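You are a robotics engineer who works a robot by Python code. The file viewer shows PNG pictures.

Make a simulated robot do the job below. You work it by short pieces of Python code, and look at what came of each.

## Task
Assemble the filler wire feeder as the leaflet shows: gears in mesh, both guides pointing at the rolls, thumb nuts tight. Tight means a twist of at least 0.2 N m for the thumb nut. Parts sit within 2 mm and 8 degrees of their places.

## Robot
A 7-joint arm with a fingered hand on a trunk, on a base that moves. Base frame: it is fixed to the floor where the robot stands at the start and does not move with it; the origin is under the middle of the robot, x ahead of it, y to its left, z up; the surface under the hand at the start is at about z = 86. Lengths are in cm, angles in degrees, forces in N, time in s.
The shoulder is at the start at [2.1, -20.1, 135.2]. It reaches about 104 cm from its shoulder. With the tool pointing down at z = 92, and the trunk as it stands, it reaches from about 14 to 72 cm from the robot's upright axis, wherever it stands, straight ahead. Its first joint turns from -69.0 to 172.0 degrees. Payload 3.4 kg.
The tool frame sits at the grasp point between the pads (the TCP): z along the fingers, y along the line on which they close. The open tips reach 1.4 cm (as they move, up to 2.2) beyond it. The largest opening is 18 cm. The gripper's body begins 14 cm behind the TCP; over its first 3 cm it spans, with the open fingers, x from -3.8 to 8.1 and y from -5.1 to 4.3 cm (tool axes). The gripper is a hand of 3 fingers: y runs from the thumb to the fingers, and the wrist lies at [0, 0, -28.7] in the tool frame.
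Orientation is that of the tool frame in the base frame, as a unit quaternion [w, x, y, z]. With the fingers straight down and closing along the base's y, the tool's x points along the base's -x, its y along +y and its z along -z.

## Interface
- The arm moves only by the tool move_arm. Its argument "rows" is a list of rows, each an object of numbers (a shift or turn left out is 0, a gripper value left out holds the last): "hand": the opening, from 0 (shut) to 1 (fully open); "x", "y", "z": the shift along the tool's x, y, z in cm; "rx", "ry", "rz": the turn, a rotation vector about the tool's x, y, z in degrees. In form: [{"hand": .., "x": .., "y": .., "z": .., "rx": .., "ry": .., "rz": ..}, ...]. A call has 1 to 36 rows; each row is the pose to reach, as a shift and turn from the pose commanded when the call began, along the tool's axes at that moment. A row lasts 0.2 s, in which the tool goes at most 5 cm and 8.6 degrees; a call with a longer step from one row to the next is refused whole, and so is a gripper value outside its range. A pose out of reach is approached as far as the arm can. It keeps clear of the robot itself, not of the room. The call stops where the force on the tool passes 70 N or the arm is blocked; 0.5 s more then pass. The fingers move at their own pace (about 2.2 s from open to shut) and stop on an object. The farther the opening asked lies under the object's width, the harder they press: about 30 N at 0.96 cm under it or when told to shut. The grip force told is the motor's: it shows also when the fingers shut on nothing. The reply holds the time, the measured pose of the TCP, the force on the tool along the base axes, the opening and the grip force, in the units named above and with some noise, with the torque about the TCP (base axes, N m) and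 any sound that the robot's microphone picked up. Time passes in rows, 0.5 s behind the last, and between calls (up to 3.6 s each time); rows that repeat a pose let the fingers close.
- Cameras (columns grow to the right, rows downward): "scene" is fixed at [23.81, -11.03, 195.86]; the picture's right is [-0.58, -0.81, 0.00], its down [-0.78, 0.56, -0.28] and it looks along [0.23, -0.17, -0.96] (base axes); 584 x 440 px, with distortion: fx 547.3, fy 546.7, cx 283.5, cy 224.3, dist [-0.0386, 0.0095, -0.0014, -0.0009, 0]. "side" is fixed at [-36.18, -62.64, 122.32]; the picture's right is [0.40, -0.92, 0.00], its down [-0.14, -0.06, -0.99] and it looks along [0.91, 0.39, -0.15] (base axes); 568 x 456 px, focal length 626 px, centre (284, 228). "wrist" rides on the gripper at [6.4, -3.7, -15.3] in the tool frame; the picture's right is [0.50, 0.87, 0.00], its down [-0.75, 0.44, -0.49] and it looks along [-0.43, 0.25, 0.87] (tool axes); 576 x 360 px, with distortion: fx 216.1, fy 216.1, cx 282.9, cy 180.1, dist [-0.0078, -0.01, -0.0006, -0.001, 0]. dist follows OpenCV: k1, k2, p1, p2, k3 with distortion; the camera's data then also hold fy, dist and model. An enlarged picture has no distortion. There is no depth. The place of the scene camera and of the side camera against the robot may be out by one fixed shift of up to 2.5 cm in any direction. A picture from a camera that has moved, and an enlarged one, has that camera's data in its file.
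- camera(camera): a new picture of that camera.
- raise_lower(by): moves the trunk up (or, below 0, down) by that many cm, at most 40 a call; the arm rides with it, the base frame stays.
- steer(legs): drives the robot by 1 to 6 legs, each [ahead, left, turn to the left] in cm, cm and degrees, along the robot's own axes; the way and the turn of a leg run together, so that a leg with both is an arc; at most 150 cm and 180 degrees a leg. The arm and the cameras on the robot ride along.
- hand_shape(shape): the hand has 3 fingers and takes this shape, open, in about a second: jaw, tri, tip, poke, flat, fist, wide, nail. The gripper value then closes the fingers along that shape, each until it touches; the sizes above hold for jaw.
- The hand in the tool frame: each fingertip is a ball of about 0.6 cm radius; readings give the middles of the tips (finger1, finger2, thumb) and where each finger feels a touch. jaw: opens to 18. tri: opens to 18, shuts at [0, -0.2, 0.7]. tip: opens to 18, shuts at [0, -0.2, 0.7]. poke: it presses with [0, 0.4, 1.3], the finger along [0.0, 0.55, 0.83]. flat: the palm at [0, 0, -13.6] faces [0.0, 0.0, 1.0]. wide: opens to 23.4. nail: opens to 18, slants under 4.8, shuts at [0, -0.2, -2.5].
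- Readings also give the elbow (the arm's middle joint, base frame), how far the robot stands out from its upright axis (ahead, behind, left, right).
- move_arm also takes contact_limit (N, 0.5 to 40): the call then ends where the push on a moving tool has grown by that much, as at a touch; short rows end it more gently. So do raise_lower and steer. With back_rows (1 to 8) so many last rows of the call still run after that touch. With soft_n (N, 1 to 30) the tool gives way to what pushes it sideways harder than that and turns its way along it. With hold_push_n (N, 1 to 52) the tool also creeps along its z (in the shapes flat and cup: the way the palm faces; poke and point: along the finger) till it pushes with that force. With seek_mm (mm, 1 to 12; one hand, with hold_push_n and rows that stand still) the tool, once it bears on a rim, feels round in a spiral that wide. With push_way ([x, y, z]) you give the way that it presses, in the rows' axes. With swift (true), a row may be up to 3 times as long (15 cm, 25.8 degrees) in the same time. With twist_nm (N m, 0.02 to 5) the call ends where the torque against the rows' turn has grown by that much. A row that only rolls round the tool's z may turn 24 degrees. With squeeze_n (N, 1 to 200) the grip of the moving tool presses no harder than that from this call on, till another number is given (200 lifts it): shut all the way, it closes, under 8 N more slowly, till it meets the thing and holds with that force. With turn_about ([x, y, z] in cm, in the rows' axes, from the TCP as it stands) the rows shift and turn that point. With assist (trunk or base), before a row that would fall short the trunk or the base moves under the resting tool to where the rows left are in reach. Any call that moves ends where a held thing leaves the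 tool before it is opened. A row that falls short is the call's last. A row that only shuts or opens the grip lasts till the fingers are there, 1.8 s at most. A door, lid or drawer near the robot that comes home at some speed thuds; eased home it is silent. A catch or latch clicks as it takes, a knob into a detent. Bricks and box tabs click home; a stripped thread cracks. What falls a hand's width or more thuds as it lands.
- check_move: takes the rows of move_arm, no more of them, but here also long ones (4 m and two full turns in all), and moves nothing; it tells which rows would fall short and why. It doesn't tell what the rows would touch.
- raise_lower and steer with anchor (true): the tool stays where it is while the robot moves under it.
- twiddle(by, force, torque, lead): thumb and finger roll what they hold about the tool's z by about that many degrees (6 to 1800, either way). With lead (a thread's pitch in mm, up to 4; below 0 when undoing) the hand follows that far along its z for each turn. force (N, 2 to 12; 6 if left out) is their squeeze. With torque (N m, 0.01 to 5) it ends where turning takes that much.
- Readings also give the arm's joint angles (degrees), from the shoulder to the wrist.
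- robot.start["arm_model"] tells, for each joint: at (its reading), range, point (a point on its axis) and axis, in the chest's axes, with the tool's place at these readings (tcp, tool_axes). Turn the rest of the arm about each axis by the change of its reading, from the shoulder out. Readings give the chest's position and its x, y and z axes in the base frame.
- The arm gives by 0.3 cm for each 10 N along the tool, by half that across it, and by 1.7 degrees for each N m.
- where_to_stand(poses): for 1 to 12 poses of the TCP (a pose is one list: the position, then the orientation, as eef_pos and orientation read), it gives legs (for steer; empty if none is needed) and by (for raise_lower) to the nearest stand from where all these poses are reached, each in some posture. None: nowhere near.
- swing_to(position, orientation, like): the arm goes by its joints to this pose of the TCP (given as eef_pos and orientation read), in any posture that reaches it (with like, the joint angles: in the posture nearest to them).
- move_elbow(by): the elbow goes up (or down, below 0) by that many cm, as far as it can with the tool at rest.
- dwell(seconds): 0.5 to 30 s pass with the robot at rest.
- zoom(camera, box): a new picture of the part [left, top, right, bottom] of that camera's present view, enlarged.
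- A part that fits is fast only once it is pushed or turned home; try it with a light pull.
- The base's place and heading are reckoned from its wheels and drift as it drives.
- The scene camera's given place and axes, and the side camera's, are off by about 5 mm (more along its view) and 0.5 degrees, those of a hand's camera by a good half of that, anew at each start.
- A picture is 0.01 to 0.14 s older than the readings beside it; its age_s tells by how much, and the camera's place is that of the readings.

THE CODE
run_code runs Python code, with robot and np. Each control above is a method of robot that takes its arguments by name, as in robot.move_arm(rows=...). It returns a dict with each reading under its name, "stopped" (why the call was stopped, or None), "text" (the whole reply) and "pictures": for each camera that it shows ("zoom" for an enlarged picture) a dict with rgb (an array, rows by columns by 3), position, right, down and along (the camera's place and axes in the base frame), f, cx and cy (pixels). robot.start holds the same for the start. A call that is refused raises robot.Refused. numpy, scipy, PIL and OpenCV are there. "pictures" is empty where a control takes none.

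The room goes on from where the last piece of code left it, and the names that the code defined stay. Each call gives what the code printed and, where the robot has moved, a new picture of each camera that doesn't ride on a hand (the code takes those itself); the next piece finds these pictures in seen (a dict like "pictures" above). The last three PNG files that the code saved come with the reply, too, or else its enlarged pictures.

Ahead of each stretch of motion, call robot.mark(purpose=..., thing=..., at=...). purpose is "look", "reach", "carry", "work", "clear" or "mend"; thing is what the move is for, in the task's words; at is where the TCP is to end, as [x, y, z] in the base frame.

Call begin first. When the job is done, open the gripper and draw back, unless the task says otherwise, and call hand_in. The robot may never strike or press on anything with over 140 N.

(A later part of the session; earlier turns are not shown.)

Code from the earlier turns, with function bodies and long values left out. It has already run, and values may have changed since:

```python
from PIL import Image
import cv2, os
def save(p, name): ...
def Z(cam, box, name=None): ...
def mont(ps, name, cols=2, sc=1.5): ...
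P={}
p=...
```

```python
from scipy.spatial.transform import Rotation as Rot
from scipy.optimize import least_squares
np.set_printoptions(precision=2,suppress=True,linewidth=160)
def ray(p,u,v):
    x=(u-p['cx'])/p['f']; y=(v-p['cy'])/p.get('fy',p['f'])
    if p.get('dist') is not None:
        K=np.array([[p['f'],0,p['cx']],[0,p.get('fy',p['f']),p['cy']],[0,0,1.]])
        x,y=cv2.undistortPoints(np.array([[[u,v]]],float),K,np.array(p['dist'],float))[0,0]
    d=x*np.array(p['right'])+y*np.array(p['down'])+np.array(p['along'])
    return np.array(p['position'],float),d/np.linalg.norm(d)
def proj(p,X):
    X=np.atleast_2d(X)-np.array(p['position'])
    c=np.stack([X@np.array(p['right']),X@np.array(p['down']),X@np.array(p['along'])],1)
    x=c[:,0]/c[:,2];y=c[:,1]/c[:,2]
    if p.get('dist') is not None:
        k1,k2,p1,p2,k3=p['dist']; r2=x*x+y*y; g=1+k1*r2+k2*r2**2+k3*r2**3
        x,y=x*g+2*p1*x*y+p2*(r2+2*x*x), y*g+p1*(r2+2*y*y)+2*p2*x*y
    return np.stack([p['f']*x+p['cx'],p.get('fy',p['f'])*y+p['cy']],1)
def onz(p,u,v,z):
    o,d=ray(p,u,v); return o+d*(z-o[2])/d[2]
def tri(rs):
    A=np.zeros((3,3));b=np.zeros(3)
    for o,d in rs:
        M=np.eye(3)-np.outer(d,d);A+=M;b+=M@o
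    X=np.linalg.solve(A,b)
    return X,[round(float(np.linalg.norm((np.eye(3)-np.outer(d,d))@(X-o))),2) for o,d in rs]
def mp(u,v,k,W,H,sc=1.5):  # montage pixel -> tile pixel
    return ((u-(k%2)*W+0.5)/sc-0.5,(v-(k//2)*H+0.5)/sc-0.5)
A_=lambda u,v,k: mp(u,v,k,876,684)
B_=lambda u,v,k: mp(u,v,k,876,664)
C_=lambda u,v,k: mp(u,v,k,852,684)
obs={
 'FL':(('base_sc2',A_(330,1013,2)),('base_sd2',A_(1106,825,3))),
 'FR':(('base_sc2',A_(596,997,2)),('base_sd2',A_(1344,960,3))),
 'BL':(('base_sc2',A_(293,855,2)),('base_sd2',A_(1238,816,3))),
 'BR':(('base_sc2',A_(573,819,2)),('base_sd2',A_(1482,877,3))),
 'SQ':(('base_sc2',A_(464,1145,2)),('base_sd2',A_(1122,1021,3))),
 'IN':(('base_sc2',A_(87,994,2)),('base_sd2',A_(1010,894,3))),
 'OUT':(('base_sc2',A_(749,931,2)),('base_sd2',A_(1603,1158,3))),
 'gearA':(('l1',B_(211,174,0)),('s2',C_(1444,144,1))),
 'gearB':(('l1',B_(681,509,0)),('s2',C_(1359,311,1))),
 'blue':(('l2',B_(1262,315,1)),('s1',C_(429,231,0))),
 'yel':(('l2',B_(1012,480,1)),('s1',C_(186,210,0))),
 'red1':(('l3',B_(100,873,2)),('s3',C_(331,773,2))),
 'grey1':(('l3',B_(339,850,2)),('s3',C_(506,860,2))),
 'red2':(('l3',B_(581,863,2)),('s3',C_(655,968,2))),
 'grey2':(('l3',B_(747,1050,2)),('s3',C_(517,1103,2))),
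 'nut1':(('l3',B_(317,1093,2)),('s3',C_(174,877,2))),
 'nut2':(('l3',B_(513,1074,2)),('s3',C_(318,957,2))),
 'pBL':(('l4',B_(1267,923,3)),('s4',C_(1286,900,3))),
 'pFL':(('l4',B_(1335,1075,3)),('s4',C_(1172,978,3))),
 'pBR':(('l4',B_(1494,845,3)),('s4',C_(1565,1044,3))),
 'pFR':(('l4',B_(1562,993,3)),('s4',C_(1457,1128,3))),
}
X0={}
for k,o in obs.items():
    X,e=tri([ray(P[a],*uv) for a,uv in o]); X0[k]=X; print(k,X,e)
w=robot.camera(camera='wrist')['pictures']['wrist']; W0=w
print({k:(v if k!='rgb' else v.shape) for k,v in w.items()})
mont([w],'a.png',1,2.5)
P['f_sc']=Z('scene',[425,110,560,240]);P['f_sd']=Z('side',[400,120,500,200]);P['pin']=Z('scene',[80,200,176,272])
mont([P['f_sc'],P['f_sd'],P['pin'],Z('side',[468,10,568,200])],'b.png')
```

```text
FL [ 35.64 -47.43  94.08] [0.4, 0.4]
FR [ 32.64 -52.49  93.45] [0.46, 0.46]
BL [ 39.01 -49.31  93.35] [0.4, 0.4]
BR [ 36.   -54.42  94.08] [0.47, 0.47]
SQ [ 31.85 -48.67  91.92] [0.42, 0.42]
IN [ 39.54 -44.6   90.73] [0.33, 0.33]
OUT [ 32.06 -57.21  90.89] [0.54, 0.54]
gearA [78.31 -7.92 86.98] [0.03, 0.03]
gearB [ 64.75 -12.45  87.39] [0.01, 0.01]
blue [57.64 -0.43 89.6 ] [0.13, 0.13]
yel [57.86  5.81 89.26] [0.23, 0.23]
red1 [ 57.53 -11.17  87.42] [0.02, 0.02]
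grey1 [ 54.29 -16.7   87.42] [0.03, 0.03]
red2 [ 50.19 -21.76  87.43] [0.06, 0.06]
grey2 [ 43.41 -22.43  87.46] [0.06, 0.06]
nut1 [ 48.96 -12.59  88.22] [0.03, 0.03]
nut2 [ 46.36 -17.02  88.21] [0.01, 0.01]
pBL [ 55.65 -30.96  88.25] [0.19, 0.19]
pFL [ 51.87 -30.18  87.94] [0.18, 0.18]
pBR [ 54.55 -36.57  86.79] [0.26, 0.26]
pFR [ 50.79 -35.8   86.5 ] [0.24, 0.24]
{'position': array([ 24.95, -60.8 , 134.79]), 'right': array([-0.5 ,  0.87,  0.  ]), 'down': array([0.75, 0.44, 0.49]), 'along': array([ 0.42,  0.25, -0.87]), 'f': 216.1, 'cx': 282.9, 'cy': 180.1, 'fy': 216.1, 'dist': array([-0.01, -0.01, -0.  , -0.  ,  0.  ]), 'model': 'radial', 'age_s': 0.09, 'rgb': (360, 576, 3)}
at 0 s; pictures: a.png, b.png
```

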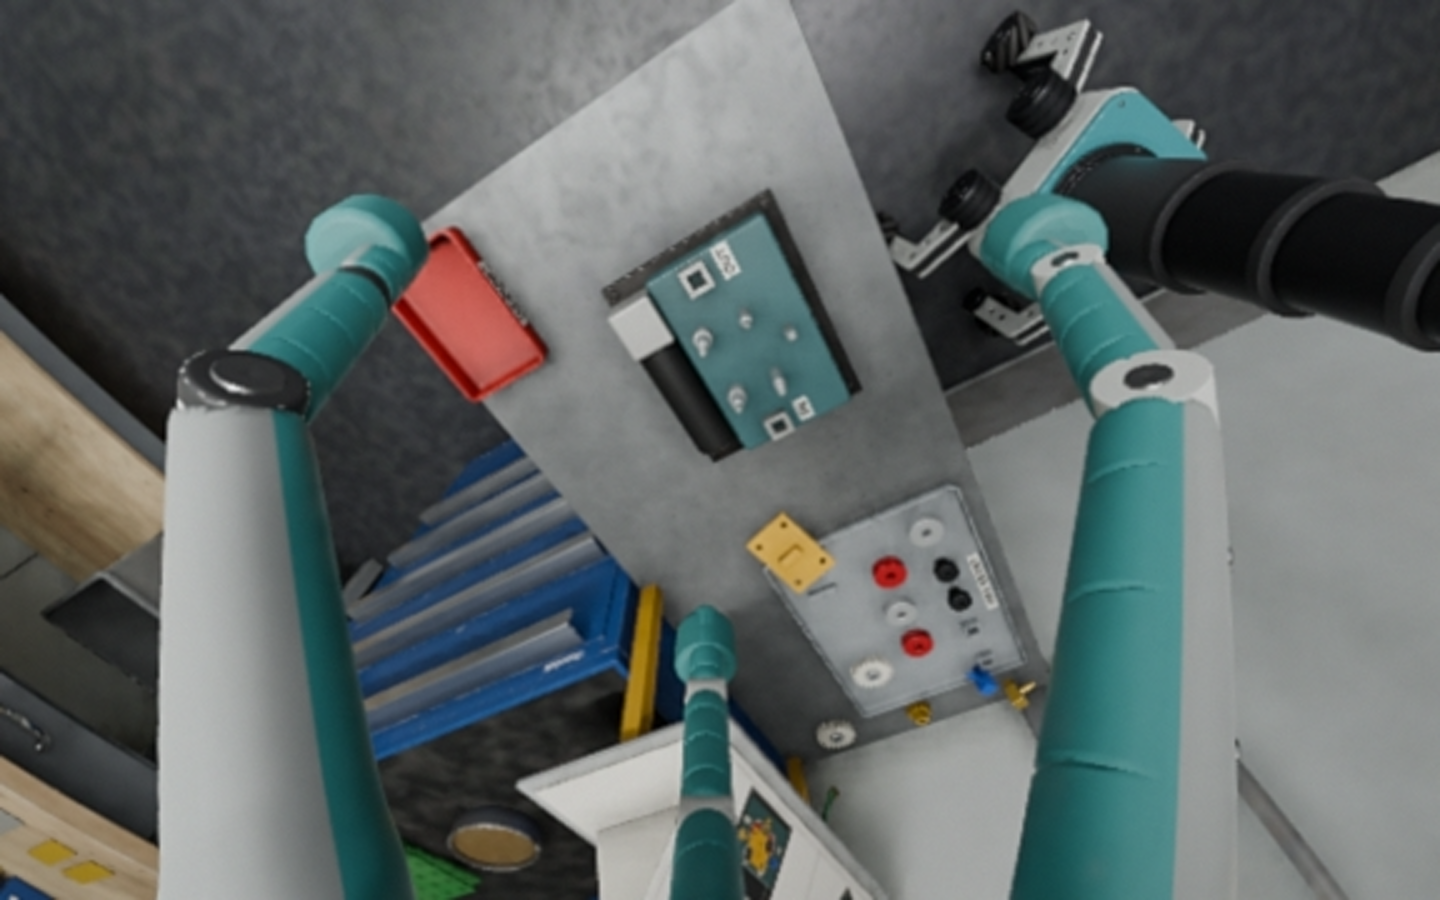

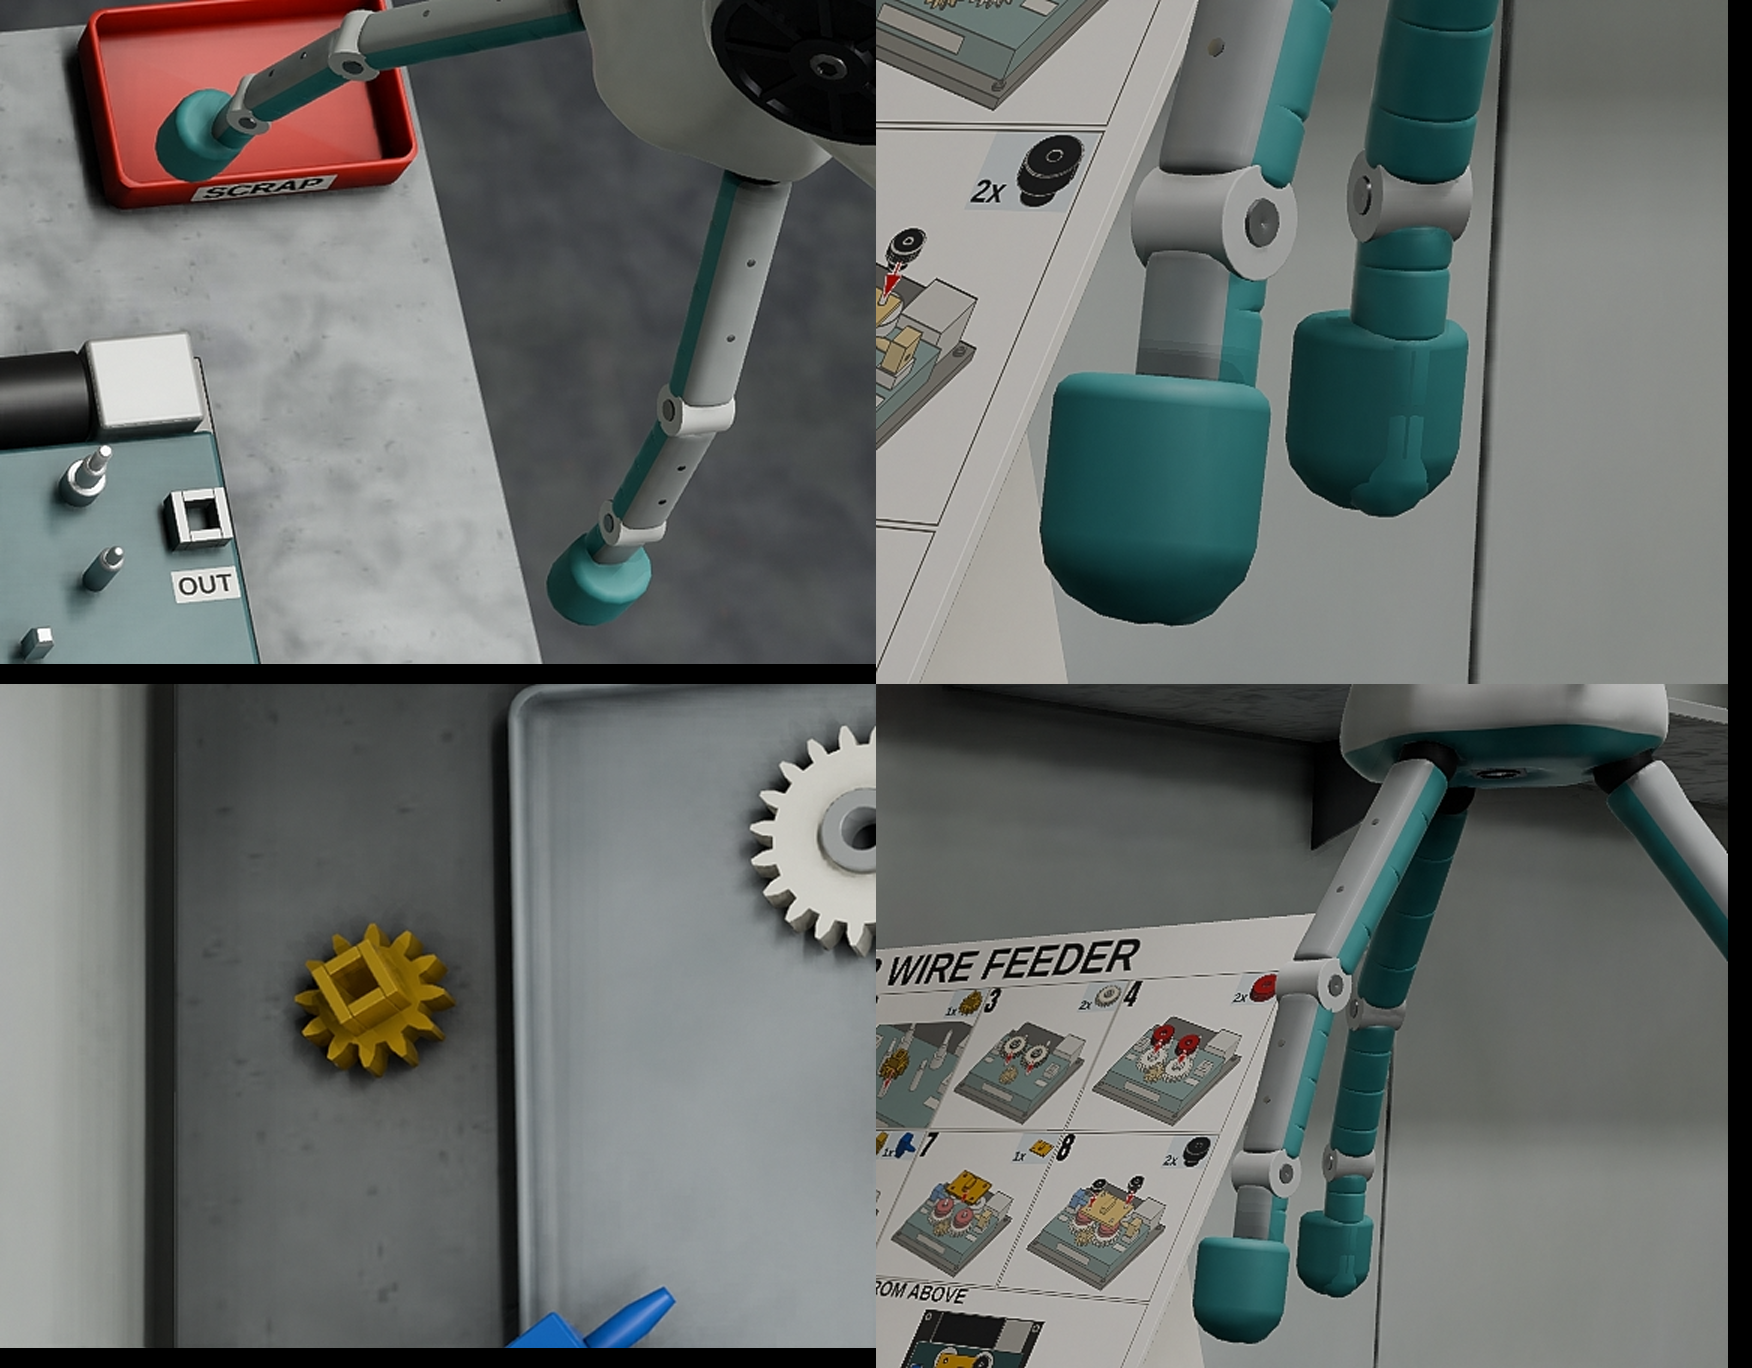

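```python
def Rq(q): return Rot.from_quat([q[1],q[2],q[3],q[0]]).as_matrix()
def qR(R):
    q=Rot.from_matrix(R).as_quat(); return [float(q[3]),float(q[0]),float(q[1]),float(q[2])]
S=robot.start
R0=Rq(S['orientation']);t0=np.array(S['eef_pos'])
tips=np.array(S['fingertips'])@R0.T+t0
print(tips)
def draw(p,X,col=(255,0,255),r=3):
    q=dict(p);im=np.asarray(p['rgb']).astype(np.uint8).copy()
    for u,v in proj(p,X):
        cv2.circle(im,(int(round(u*16)),int(round(v*16))),r*16,col,1,cv2.LINE_AA,4)
    q['rgb']=im;return q
P['w_base']=Z('wrist',[240,85,384,175]);P['w_base2']=Z('wrist',[255,100,351,180]);P['w_tray']=Z('wrist',[295,195,420,300])
P['w_t1']=Z('wrist',[370,65,466,125]);P['w_t2']=Z('wrist',[100,65,196,125]);P['w_t3']=Z('wrist',[235,230,331,290])
mont([P['w_base2'],P['w_tray']],'a.png',1,2.5)
mont([draw(P[k],tips) for k in ['w_t1','w_t2','w_t3','f_sd','f_sc']],'b.png',2,1.3)
for k in ['w_base2','w_tray']: print({a:(b if a!='rgb' else b.shape) for a,b in P[k].items()})
print(robot.zoom(camera='wrist',box=[255,100,351,180]).keys())
print(np.array(W0['position'])-t0, R0.T@(np.array(W0['position'])-t0))
```

```text
[[ 23.1  -52.26 118.84]
 [ 39.58 -52.26 118.91]
 [ 31.38 -66.66 118.81]]
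{'position': array([ 24.95, -60.8 , 134.79]), 'right': array([-0.5 ,  0.87,  0.  ]), 'down': array([0.75, 0.44, 0.49]), 'along': array([ 0.42,  0.25, -0.87]), 'f': 966.3, 'cx': 197.7, 'cy': 358.8, 'age_s': 0.09, 'rgb': (358, 576, 3)}
{'position': array([ 24.95, -60.8 , 134.79]), 'right': array([-0.5 ,  0.87,  0.  ]), 'down': array([0.75, 0.44, 0.49]), 'along': array([ 0.42,  0.25, -0.87]), 'f': 725.8, 'cx': 33.9, 'cy': -50.2, 'age_s': 0.09, 'rgb': (358, 576, 3)}
dict_keys(['stopped', 'text', '4.47 times; it has an f, cx and cy of its own', 'pictures'])
[-6.41 -3.74 15.19] [  6.41  -3.77 -15.18]
at 0 s; pictures: a.png, b.png
```

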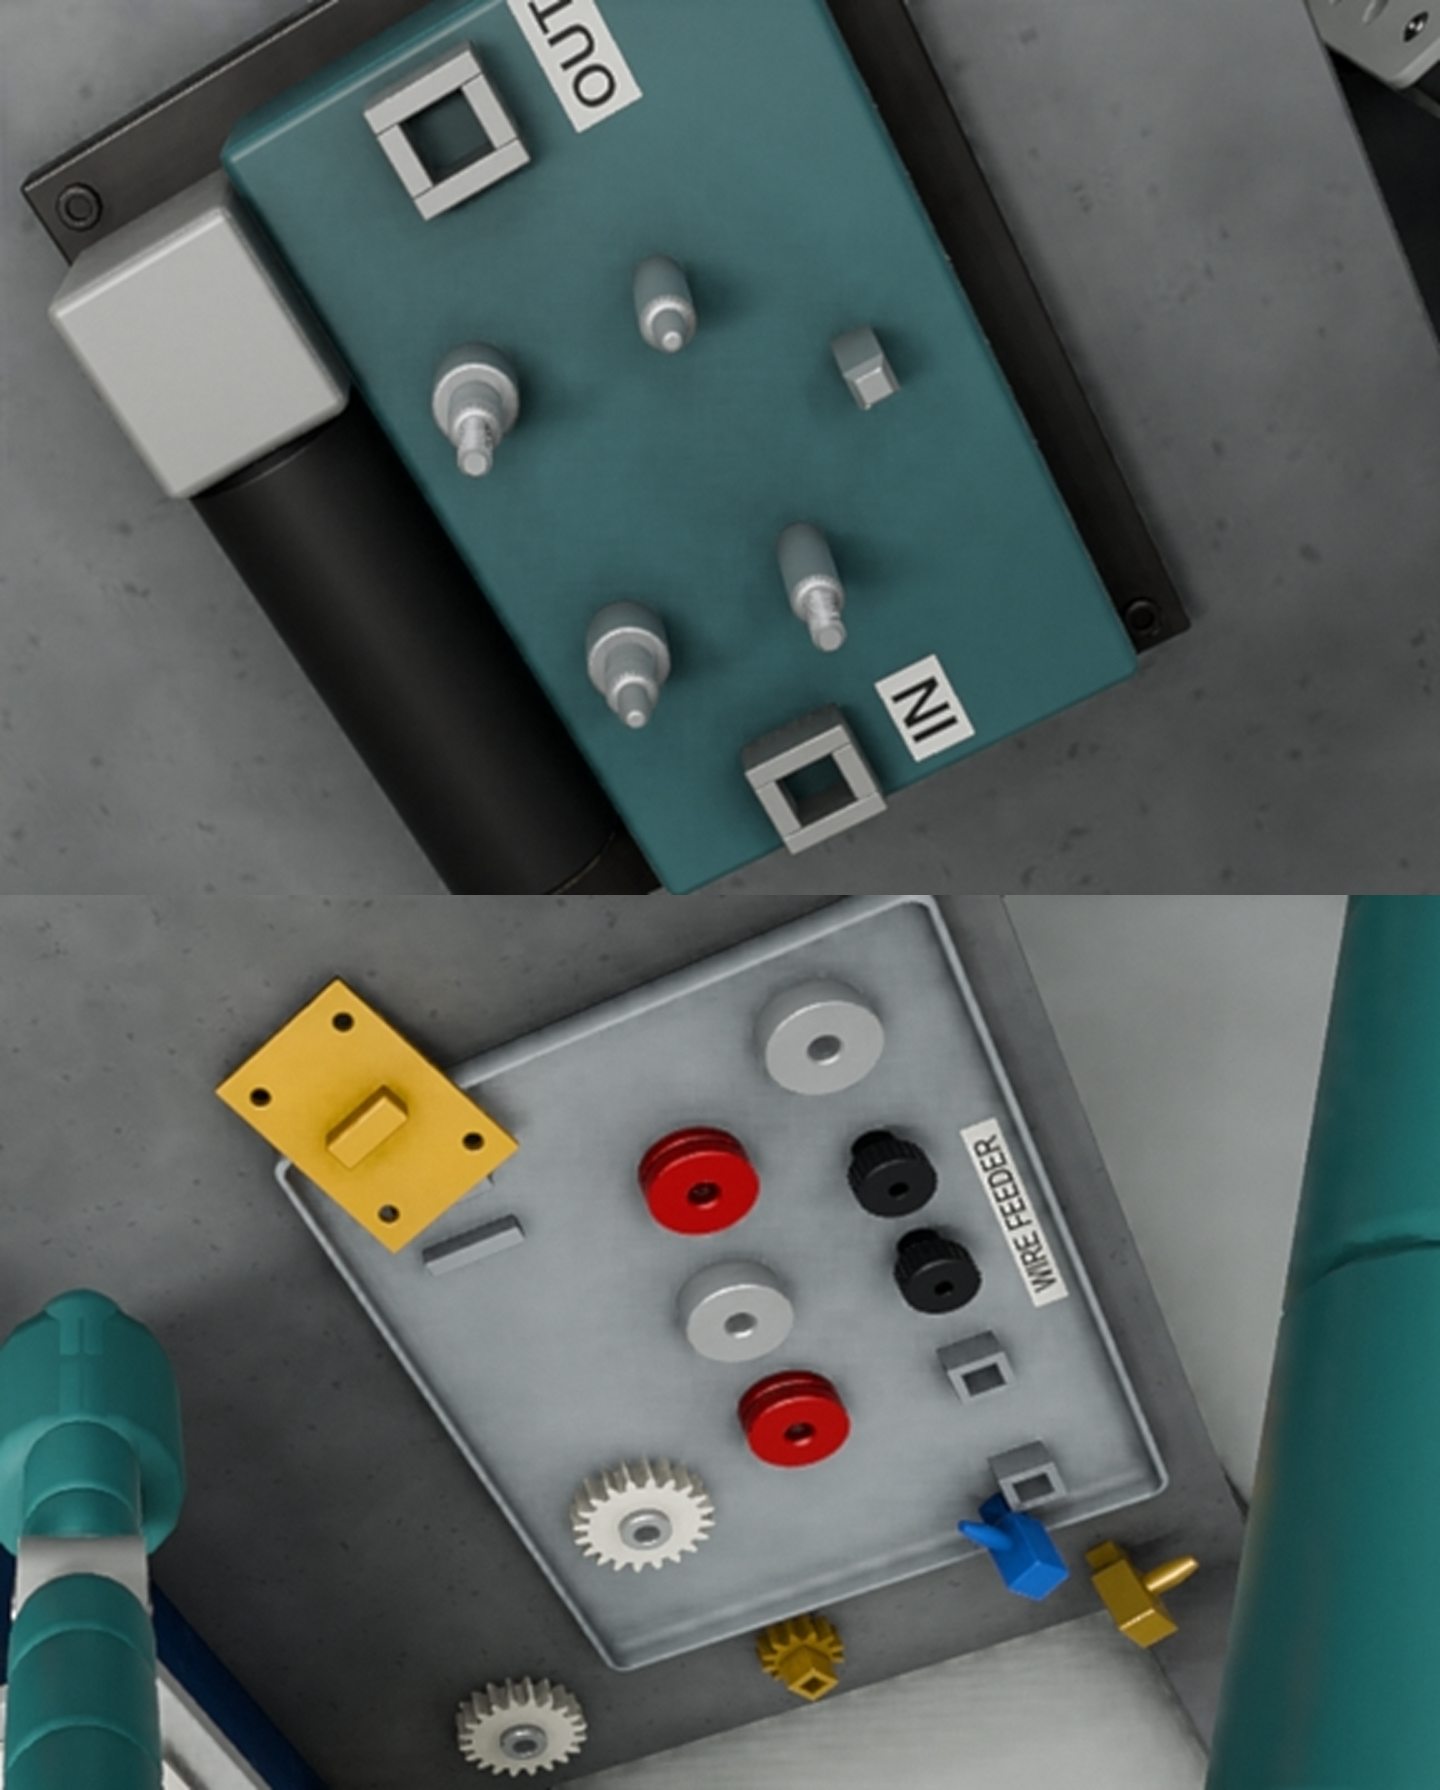

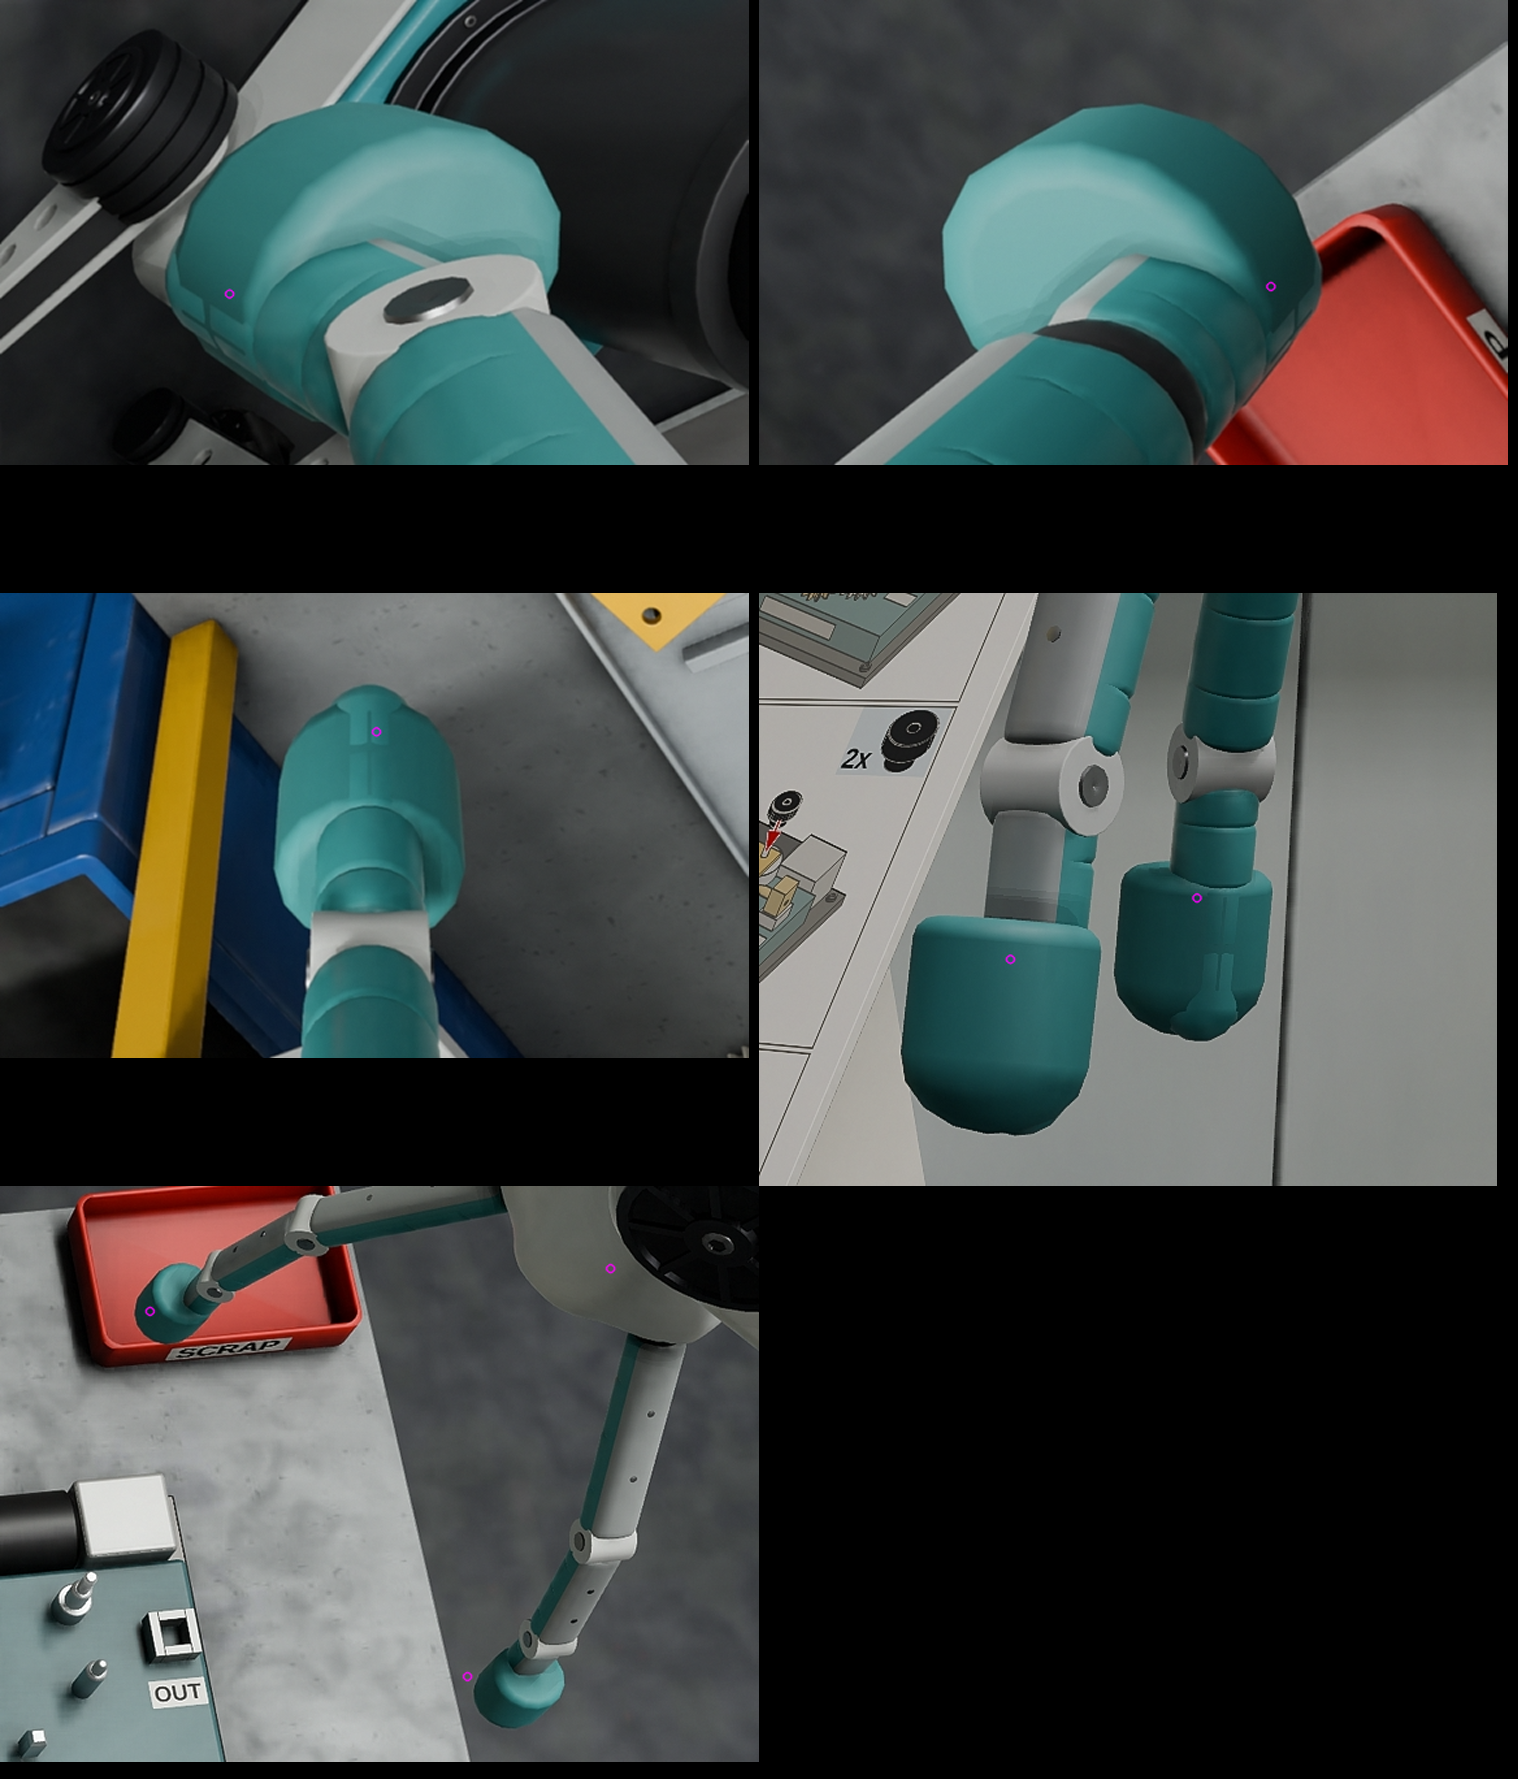

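```python
# registry of pictures with the tool pose they were taken at
for k,p in P.items():
    p['cam']='wrist' if k.startswith('w_') else ('scene' if abs(p['position'][2]-195.86)<1 else 'side')
    p['R']=R0;p['t']=t0
W_=lambda u,v,k:((u+.5)/2.5-.5,(v-k*895+.5)/2.5-.5)
OBS=[]
for k,o in obs.items():
    for a,uv in o: OBS.append((k,a,uv,1.0))
for k,uv in dict(FL=(828,636),FR=(672,341),BL=(636,718),BR=(475,464),SQ=(874,387),IN=(815,786),OUT=(447,139)).items(): OBS.append((k,'w_base2',W_(*uv,0),0.7))
for k,uv in dict(gearA=(524,1744),gearB=(646,1533),blue=(1036,1573),yel=(1148,1627),red1=(800,1432),grey1=(740,1324),red2=(704,1192),grey2=(824,1048),nut1=(944,1287),nut2=(897,1188),pBL=(389,1214),pFL=(473,1141),pBR=(260,1097),pFR=(343,1021)).items(): OBS.append((k,'w_tray',W_(*uv,1),0.7))
OBS+= [('pin','pin',A_(353,977,2),1.),('pin','s1',C_(727,186,0),1.),('pin','w_tray',W_(813,1684,1),.7)]
X0['pin']=np.array([67,-1,88.])
def cam_fix(p,c):
    q=dict(p);M=np.stack([p['right'],p['down'],p['along']],1).astype(float)
    if p['cam']=='wrist':
        e=c[15:21]; R=p['R']
        q['position']=np.array(p['position'])+R@e[:3]
        M=R@Rot.from_rotvec(np.radians(e[3:])).as_matrix()@R.T@M
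        if 'dpose' in p:
            d=p['dpose'];Rd=Rot.from_rotvec(np.radians(d[3:])).as_matrix()
            q['position']=p['t']+d[:3]+Rd@(q['position']-p['t']);M=Rd@M
    else:
        e=c[3:9] if p['cam']=='scene' else c[9:15]
        q['position']=np.array(p['position'])+c[:3]+e[:3]
        M=Rot.from_rotvec(np.radians(e[3:])).as_matrix()@M
    q['right'],q['down'],q['along']=M.T
    return q
SIG=np.array([1.5]*3+[.5]*3+[.4]*3+[.5]*3+[.4]*3+[.2]*3+[.25]*3)
names=list(X0)
def res(x):
    c=x[:21];X=dict(zip(names,x[21:].reshape(-1,3)));r=list(c/SIG)
    cf={k:cam_fix(P[k],c) for k in set(o[1] for o in OBS)|{'f_sd','w_t3','f_sc'}}
    for k,a,uv,s in OBS: r+=list((proj(cf[a],X[k])[0]-uv)/s)
    for a,b in [('FL','BR'),('FR','BL'),('IN','OUT'),('red1','red2'),('red1','grey1'),('red1','grey2'),('nut1','nut2')]: r.append((X[a][2]-X[b][2])/.02)
    # fingertip balls in the side view (centre of the ball)
    r+=list((proj(cf['f_sd'],tips[1])[0]-np.array([(1203-759)/1.3,(1008-593)/1.3]))/4)
    r+=list((proj(cf['f_sd'],tips[0])[0]-np.array([(1017-759)/1.3,(1092-593)/1.3]))/np.array([10,4]))
    r+=list((proj(cf['w_t3'],tips[2])[0]-np.array([370/1.3,(723-593)/1.3]))/3)
    return np.array(r)
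s=least_squares(res,np.r_[np.zeros(21),np.concatenate([X0[k] for k in names])])
CAL=s.x[:21];XF=dict(zip(names,s.x[21:].reshape(-1,3)))
print(CAL.reshape(-1,3),s.cost,s.fun[-6:])
for k in names: print(k,XF[k])
def F(p,cam=None):
    if cam: p=dict(p);p['cam']=cam
    return cam_fix(p,CAL)
sc=F(S['pictures']['scene'],'scene');sd=F(S['pictures']['side'],'side')
P['r_sc']=Z('scene',[0,0,330,250]);P['r_sd']=Z('side',[100,0,568,370])
mont([P['r_sc']],'a.png',1,2.5);mont([P['r_sd']],'b.png',1,2.5)
```

```text
[[-17.03  -6.44   9.23]
 [  6.28   3.32   7.79]
 [  2.48  -1.42   2.07]
 [ -8.18  -4.03  -6.76]
 [ -2.07  -0.04   0.78]
 [  3.98 -11.9    3.56]
 [ -3.91   1.74  -1.53]] 7334.955221298283 [-54.41 -16.35 -21.91 -23.81 -31.06 -23.49]
FL [ 32.44 -53.22  86.87]
FR [ 29.09 -59.47  85.99]
BL [ 36.47 -55.44  85.99]
BR [ 33.06 -61.79  86.91]
SQ [ 28.09 -54.68  83.84]
IN [ 37.02 -49.54  82.57]
OUT [ 28.66 -65.19  82.6 ]
gearA [85.39 -1.88 76.62]
gearB [67.96 -8.19 77.44]
blue [58.56  6.9  79.98]
yel [58.73 14.95 79.43]
red1 [58.61 -6.81 77.66]
grey1 [ 54.76 -13.87  77.65]
red2 [ 49.77 -20.35  77.68]
grey2 [ 41.33 -21.27  77.67]
nut1 [47.87 -8.76 78.58]
nut2 [ 44.79 -14.41  78.58]
pBL [ 56.71 -31.94  79.13]
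pFL [ 52.01 -31.03  78.69]
pBR [ 55.52 -39.02  77.39]
pFR [ 50.85 -38.11  76.95]
pin [72.42  6.36 77.66]
at 0 s; pictures: a.png, b.png
```

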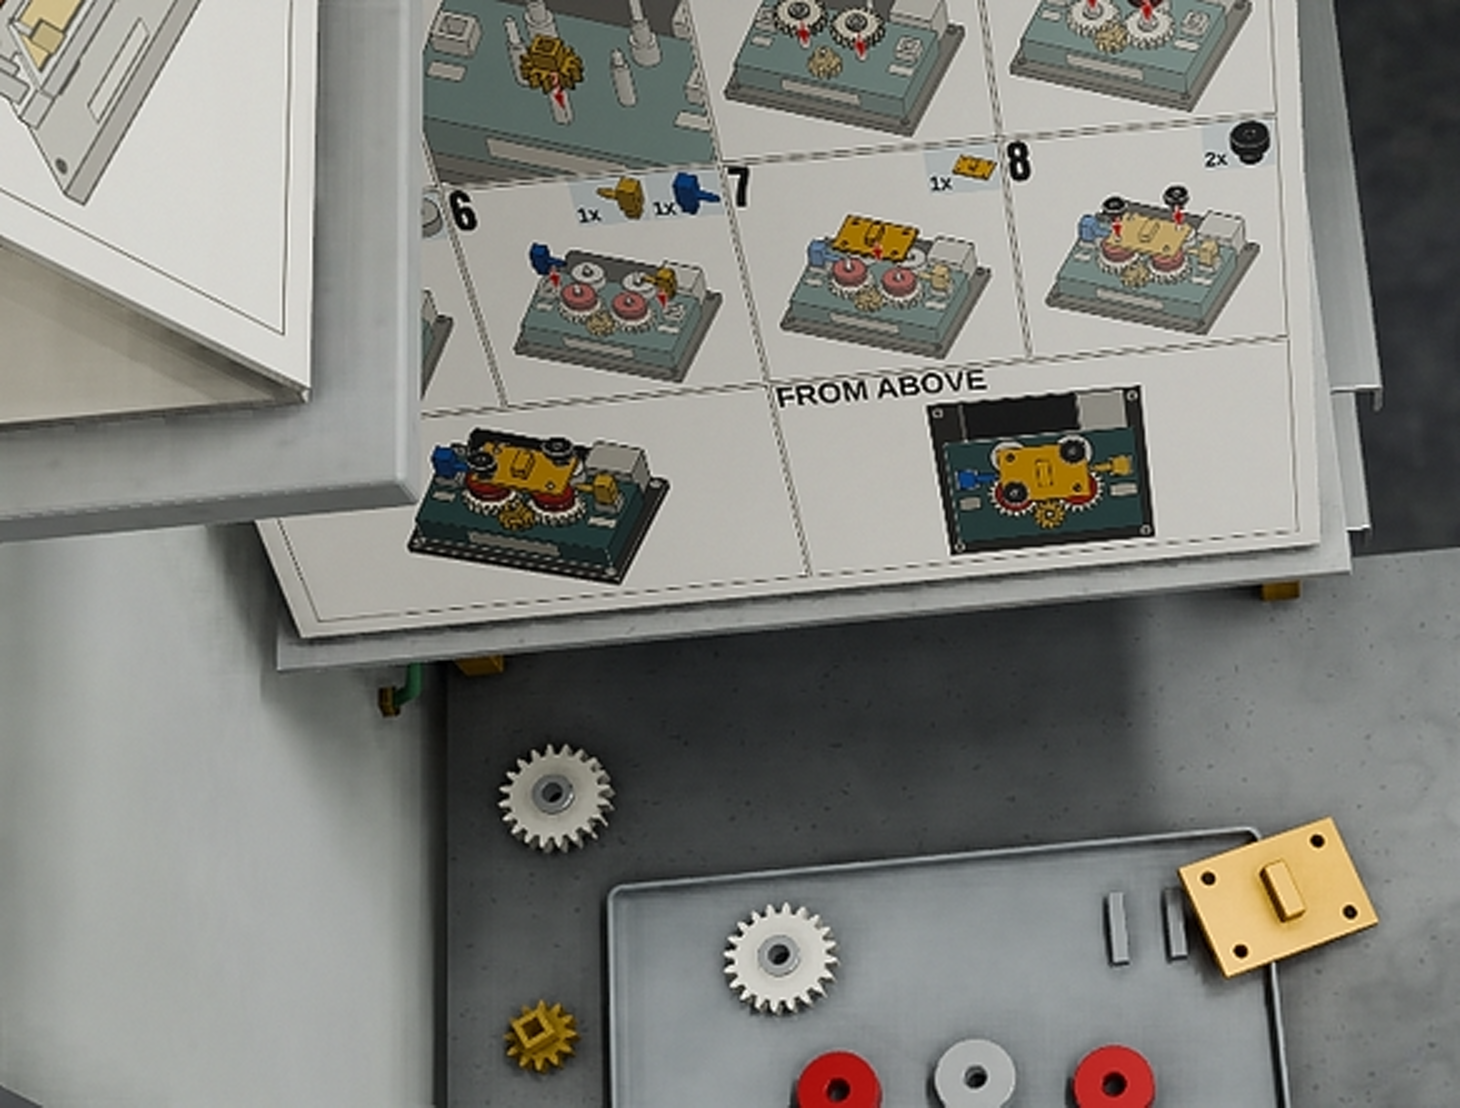

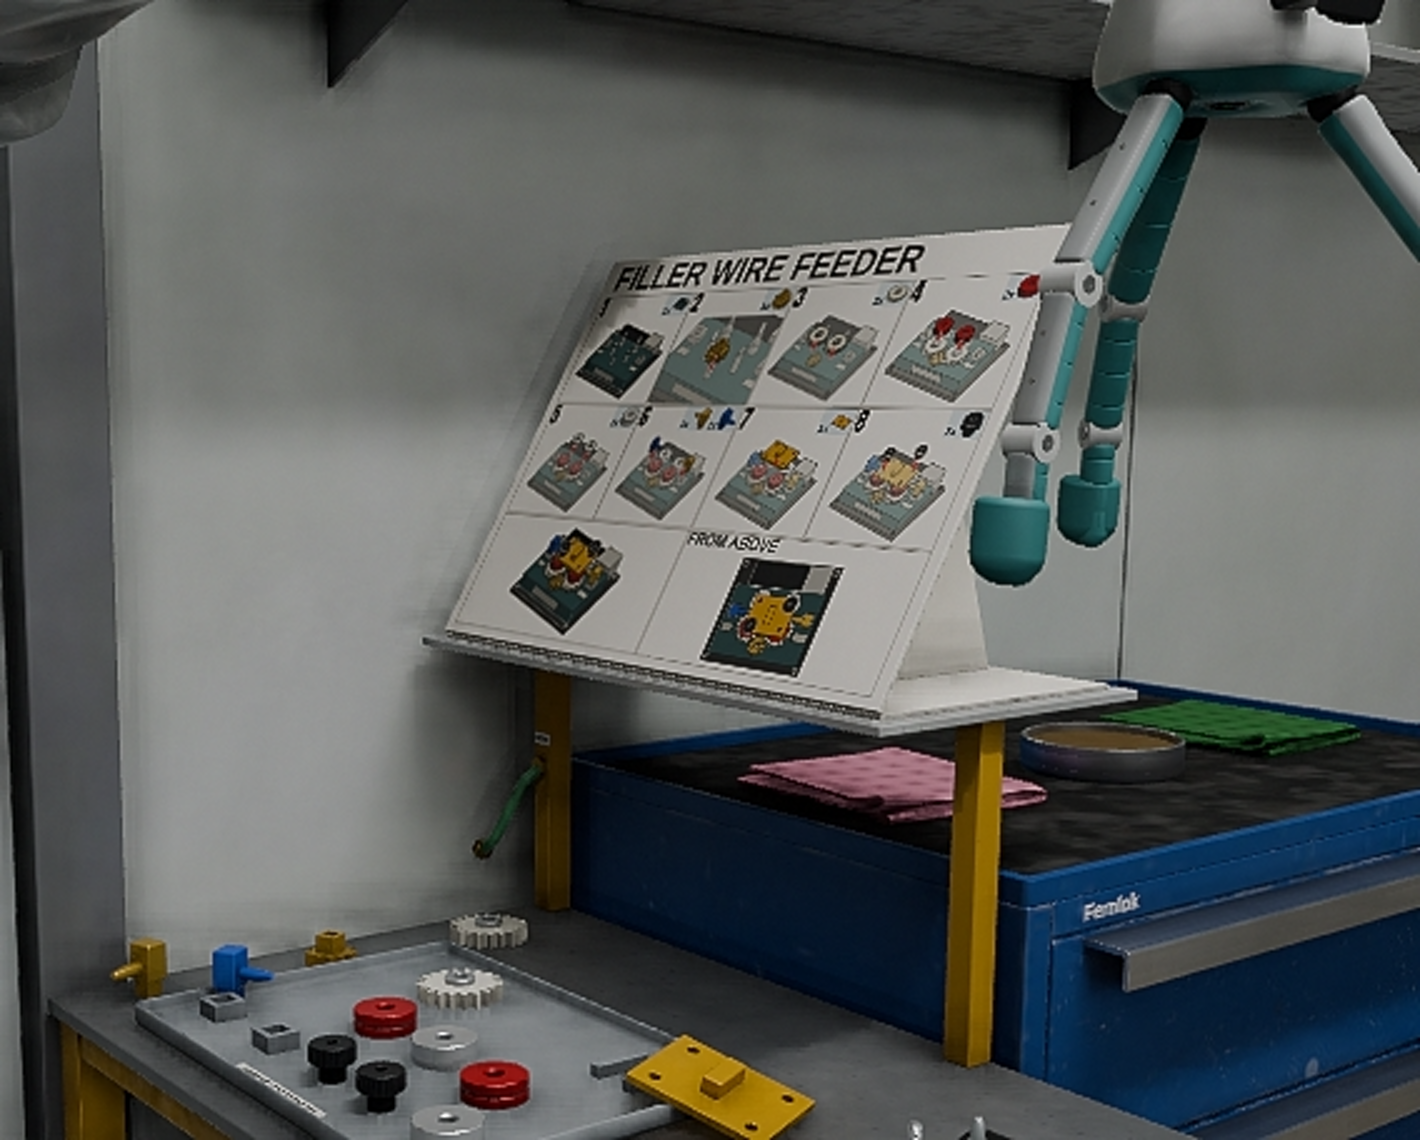

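```python
for k,a,uv,s_ in OBS:
    if a.startswith('w_'): print(k,a,np.array(uv),proj(P[a],X0[k])[0], onz(P[a],*uv,X0[k][2]+1.0)-X0[k])
print(proj(P['f_sd'],tips),proj(P['w_t3'],tips))
print(s.fun[21:-13].reshape(-1,2).T)
print(s.fun[-13:])
```

```text
FL w_base2 [330.9 254.1] [335.44 222.82] [1.06 0.33 1.  ]
FR w_base2 [268.5 136.1] [274.65 104.56] [1.07 0.29 1.  ]
BL w_base2 [254.1 286.9] [259.2  256.99] [1.05 0.31 1.  ]
BR w_base2 [189.7 185.3] [196.33 153.28] [1.09 0.3  1.  ]
SQ w_base2 [349.3 154.5] [353.88 123.13] [1.1  0.34 1.  ]
IN w_base2 [325.7 314.1] [330.3  287.83] [0.98 0.24 1.  ]
OUT w_base2 [178.5  55.3] [186.24  23.4 ] [1.16 0.28 1.  ]
gearA w_tray [209.3 339.3] [211.96 323.54] [1.2  0.28 1.  ]
gearB w_tray [258.1 254.9] [260.04 237.79] [1.17 0.35 1.  ]
blue w_tray [414.1 270.9] [415.34 256.47] [0.82 0.03 1.  ]
yel w_tray [458.9 292.5] [459.62 276.13] [1.05 0.29 1.  ]
red1 w_tray [319.7 214.5] [320.36 197.11] [1.09 0.42 1.  ]
grey1 w_tray [295.7 171.3] [296.94 153.17] [1.13 0.4  1.  ]
red2 w_tray [281.3 118.5] [282.33 100.63] [1.04 0.36 1.  ]
grey2 w_tray [329.3  60.9] [330.29  41.72] [1.1 0.4 1. ]
nut1 w_tray [377.3 156.5] [377.28 138.12] [1.07 0.45 1.  ]
nut2 w_tray [358.5 116.9] [359.3   98.21] [1.09 0.39 1.  ]
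pBL w_tray [155.3 127.3] [157.63 108.31] [1.14 0.38 1.  ]
pFL w_tray [188.9  98.1] [191.18  79.03] [1.14 0.36 1.  ]
pBR w_tray [103.7  80.5] [107.04  61.91] [1.14 0.3  1.  ]
pFR w_tray [136.9  50.1] [139.83  31.65] [1.1  0.31 1.  ]
pin w_tray [324.9 315.3] [336.93 294.19] [ 2.26 -0.07  1.  ]
[[ 192.94  281.31]
 [ 336.44  234.15]
 [1140.92  276.5 ]] [[ 984.72 -758.84]
 [ 289.14  106.29]
 [-413.01 -763.35]]
[[ -0.38  11.62  -2.7    3.39   4.64   3.69   2.06  -2.45  -6.13   7.16   4.6    4.49  -3.19 -12.2    4.16  -7.56   1.53  -2.16  -2.22   1.83  -1.85  -2.41
    0.52   0.77  -1.32   2.05  -2.49   2.77  -6.47   6.06  -4.56   4.74  -6.03   6.17   3.39  -0.36   1.36   1.61   6.48  -4.35   4.48  -2.43  12.82   5.29
    5.33  -0.01   7.11   6.01 -10.35  -6.13  -2.22  -0.43  -4.01  -0.12   0.92   1.35   4.06   2.28   4.23  -0.32   1.42  -4.61  -3.06   0.73  -3.45  -5.36]
 [ -2.65   2.63  -4.12   1.64  -0.23   5.28  -2.16   5.45  -2.81   0.75   0.49   1.95  -3.03  -0.29  -2.63   2.09  -0.43   0.62   0.94  -3.15  -2.24  -7.3
    1.5   -4.62   1.86  -0.5    2.27   2.32   3.89   0.82   3.29  -2.65   3.7   -0.12   1.75   3.57   2.16   2.38   0.57   3.62   1.04   2.34   4.53  -1.49
    8.04   2.17  -3.07   7.84  -8.53   7.33   2.94  -8.04 -16.2   -2.15  -0.75   0.89  -4.27  -7.24  -5.56  11.38   7.66  13.02   9.51  -0.82  -2.94  -3.73]]
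[ -1.93   0.22  -1.76  -1.04   0.14  -0.79  -0.38 -54.41 -16.35 -21.91 -23.81 -31.06 -23.49]
at 0 s; pictures: none, as the robot has not moved
```

```python
X0['pin']=tri([ray(P[a],*uv) for k,a,uv,_ in OBS if k=='pin' and not a.startswith('w_')])[0]
def res(x):
    c=x[:21];X=dict(zip(names,x[21:].reshape(-1,3)));r=list(c/SIG)
    cf={k:cam_fix(P[k],c) for k in set(o[1] for o in OBS)|{'f_sd','w_t3','f_sc'}}
    for k,a,uv,s in OBS: r+=list((proj(cf[a],X[k])[0]-uv)/s)
    for a,b in [('FL','BR'),('FR','BL'),('IN','OUT'),('red1','red2'),('red1','grey1'),('red1','grey2'),('nut1','nut2')]: r.append((X[a][2]-X[b][2])/.02)
    r+=list((proj(cf['f_sd'],tips[1])[0]-np.array([(1203-759)/1.3,(1008-593)/1.3]))/4)
    r+=list((proj(cf['f_sd'],tips[0])[0]-np.array([(1017-759)/1.3,(1092-593)/1.3]))/np.array([10,4]))
    r+=list((proj(cf['w_t3'],tips[1])[0]-np.array([370/1.3,(723-593)/1.3]))/3)
    return np.array(r)
s=least_squares(res,np.r_[np.zeros(21),np.concatenate([X0[k] for k in names])])
CAL=s.x[:21];XF=dict(zip(names,s.x[21:].reshape(-1,3)))
print(CAL.reshape(-1,3),s.cost,s.fun[-6:])
uu=(XF['OUT']-XF['IN']);uu[2]=0;uu/=np.linalg.norm(uu);vv=np.array([-uu[1],uu[0],0]);print(uu,vv,np.degrees(np.arctan2(uu[1],uu[0])))
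T=lambda X: np.array([X@uu,X@vv,X[2]])
for k in names: print(k,XF[k],T(XF[k]))
P['r_sc']['cam']='scene';P['r_sd']['cam']='side'
q=lambda u,v:((u+.5)/2.5-.5,(v+.5)/2.5-.5)
a,b=F(P['r_sc']),F(P['r_sd'])
for n,u1,u2 in [('ledgeL',(276,668),(423,640)),('ledgeR',(1350,570),(882,731)),('lead',(388,700),(482,848))]:
    X,e=tri([ray(a,*q(*u1)),ray(b,*q(*u2))]);print(n,X,T(X),e)
sc=F(S['pictures']['scene'],'scene');sd=F(S['pictures']['side'],'side')
X,e=tri([ray(sc,102,323),ray(b,*q(50,1000))]);print('table FL',X,T(X),e)
zt=X[2]
for uv in [(522,281),(483,108),(96,155)]: X=onz(sc,*uv,zt);print(X,T(X))
for z in [135,140,145,150]: X=onz(a,*q(415,490),z);print('shelf',X,T(X))
```

```text
[[-0.34 -0.    1.24]
 [ 0.4   0.1  -0.36]
 [ 0.51 -0.6  -0.13]
 [-0.44 -0.1   0.5 ]
 [-0.37 -0.08  0.12]
 [-0.06  0.07 -0.04]
 [-0.15  0.03 -0.07]] 26.550513982448418 [-0.55 -0.29 -0.15  0.05 -0.32 -0.07]
[-0.5  -0.86  0.  ] [ 0.86 -0.5   0.  ] -120.17661074649527
FL [ 36.82 -46.79  94.86] [21.94 55.35 94.86]
FR [ 33.83 -51.93  94.16] [27.89 55.34 94.16]
BL [ 40.19 -48.71  94.16] [21.91 59.22 94.16]
BR [ 37.18 -53.88  94.86] [27.89 59.23 94.86]
SQ [ 33.06 -48.03  92.58] [24.9  52.72 92.58]
IN [ 40.72 -43.96  91.47] [17.53 57.3  91.47]
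OUT [ 33.31 -56.71  91.47] [32.28 57.3  91.47]
gearA [79.85 -6.93 87.81] [-34.15  72.51  87.81]
gearB [ 66.15 -11.48  88.18] [-23.33  62.96  88.18]
blue [58.96  0.7  90.32] [-30.24  50.61  90.32]
yel [59.2   7.05 89.97] [-35.85  47.64  89.97]
red1 [ 58.87 -10.13  88.15] [-20.83  55.99  88.15]
grey1 [ 55.63 -15.72  88.16] [-14.37  55.99  88.16]
red2 [ 51.48 -20.84  88.15] [-7.86 54.98 88.15]
grey2 [ 44.67 -21.48  88.14] [-3.88 49.41 88.14]
nut1 [ 50.22 -11.54  88.93] [-15.27  49.22  88.93]
nut2 [ 47.61 -16.02  88.93] [-10.08  49.22  88.93]
pBL [ 56.96 -30.18  89.06] [-2.54 64.41 89.06]
pFL [ 53.18 -29.37  88.7 ] [-1.34 60.73 88.7 ]
pBR [ 55.89 -35.86  87.55] [ 2.9  66.34 87.55]
pFR [ 52.11 -35.06  87.21] [ 4.11 62.67 87.21]
pin [69.79 -0.1  88.6 ] [-35.    60.39  88.6 ]
ledgeL [ 81.29  -1.16 107.13] [-39.86  70.86 107.13] [0.11, 0.11]
ledgeR [ 58.99 -39.5  107.06] [  4.49  70.85 107.06] [0.02, 0.02]
lead [86.95 -3.02 91.05] [-41.1   76.69  91.05] [0.09, 0.09]
table FL [56.32 12.64 86.26] [-39.24  42.33  86.26] [0.09, 0.09]
[ 13.12 -61.59  86.26] [46.65 42.3  86.26]
[ 47.52 -81.55  86.26] [46.61 82.07 86.26]
[89.02 -4.88 86.26] [-40.53  79.41  86.26]
shelf [ 66.04 -10.27 135.  ] [-24.32  62.26 135.  ]
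shelf [ 62.63 -10.33 140.  ] [-22.55  59.33 140.  ]
shelf [ 59.21 -10.38 145.  ] [-20.79  56.41 145.  ]
shelf [ 55.8  -10.43 150.  ] [-19.03  53.48 150.  ]
at 0 s; pictures: none, as the robot has not moved
```

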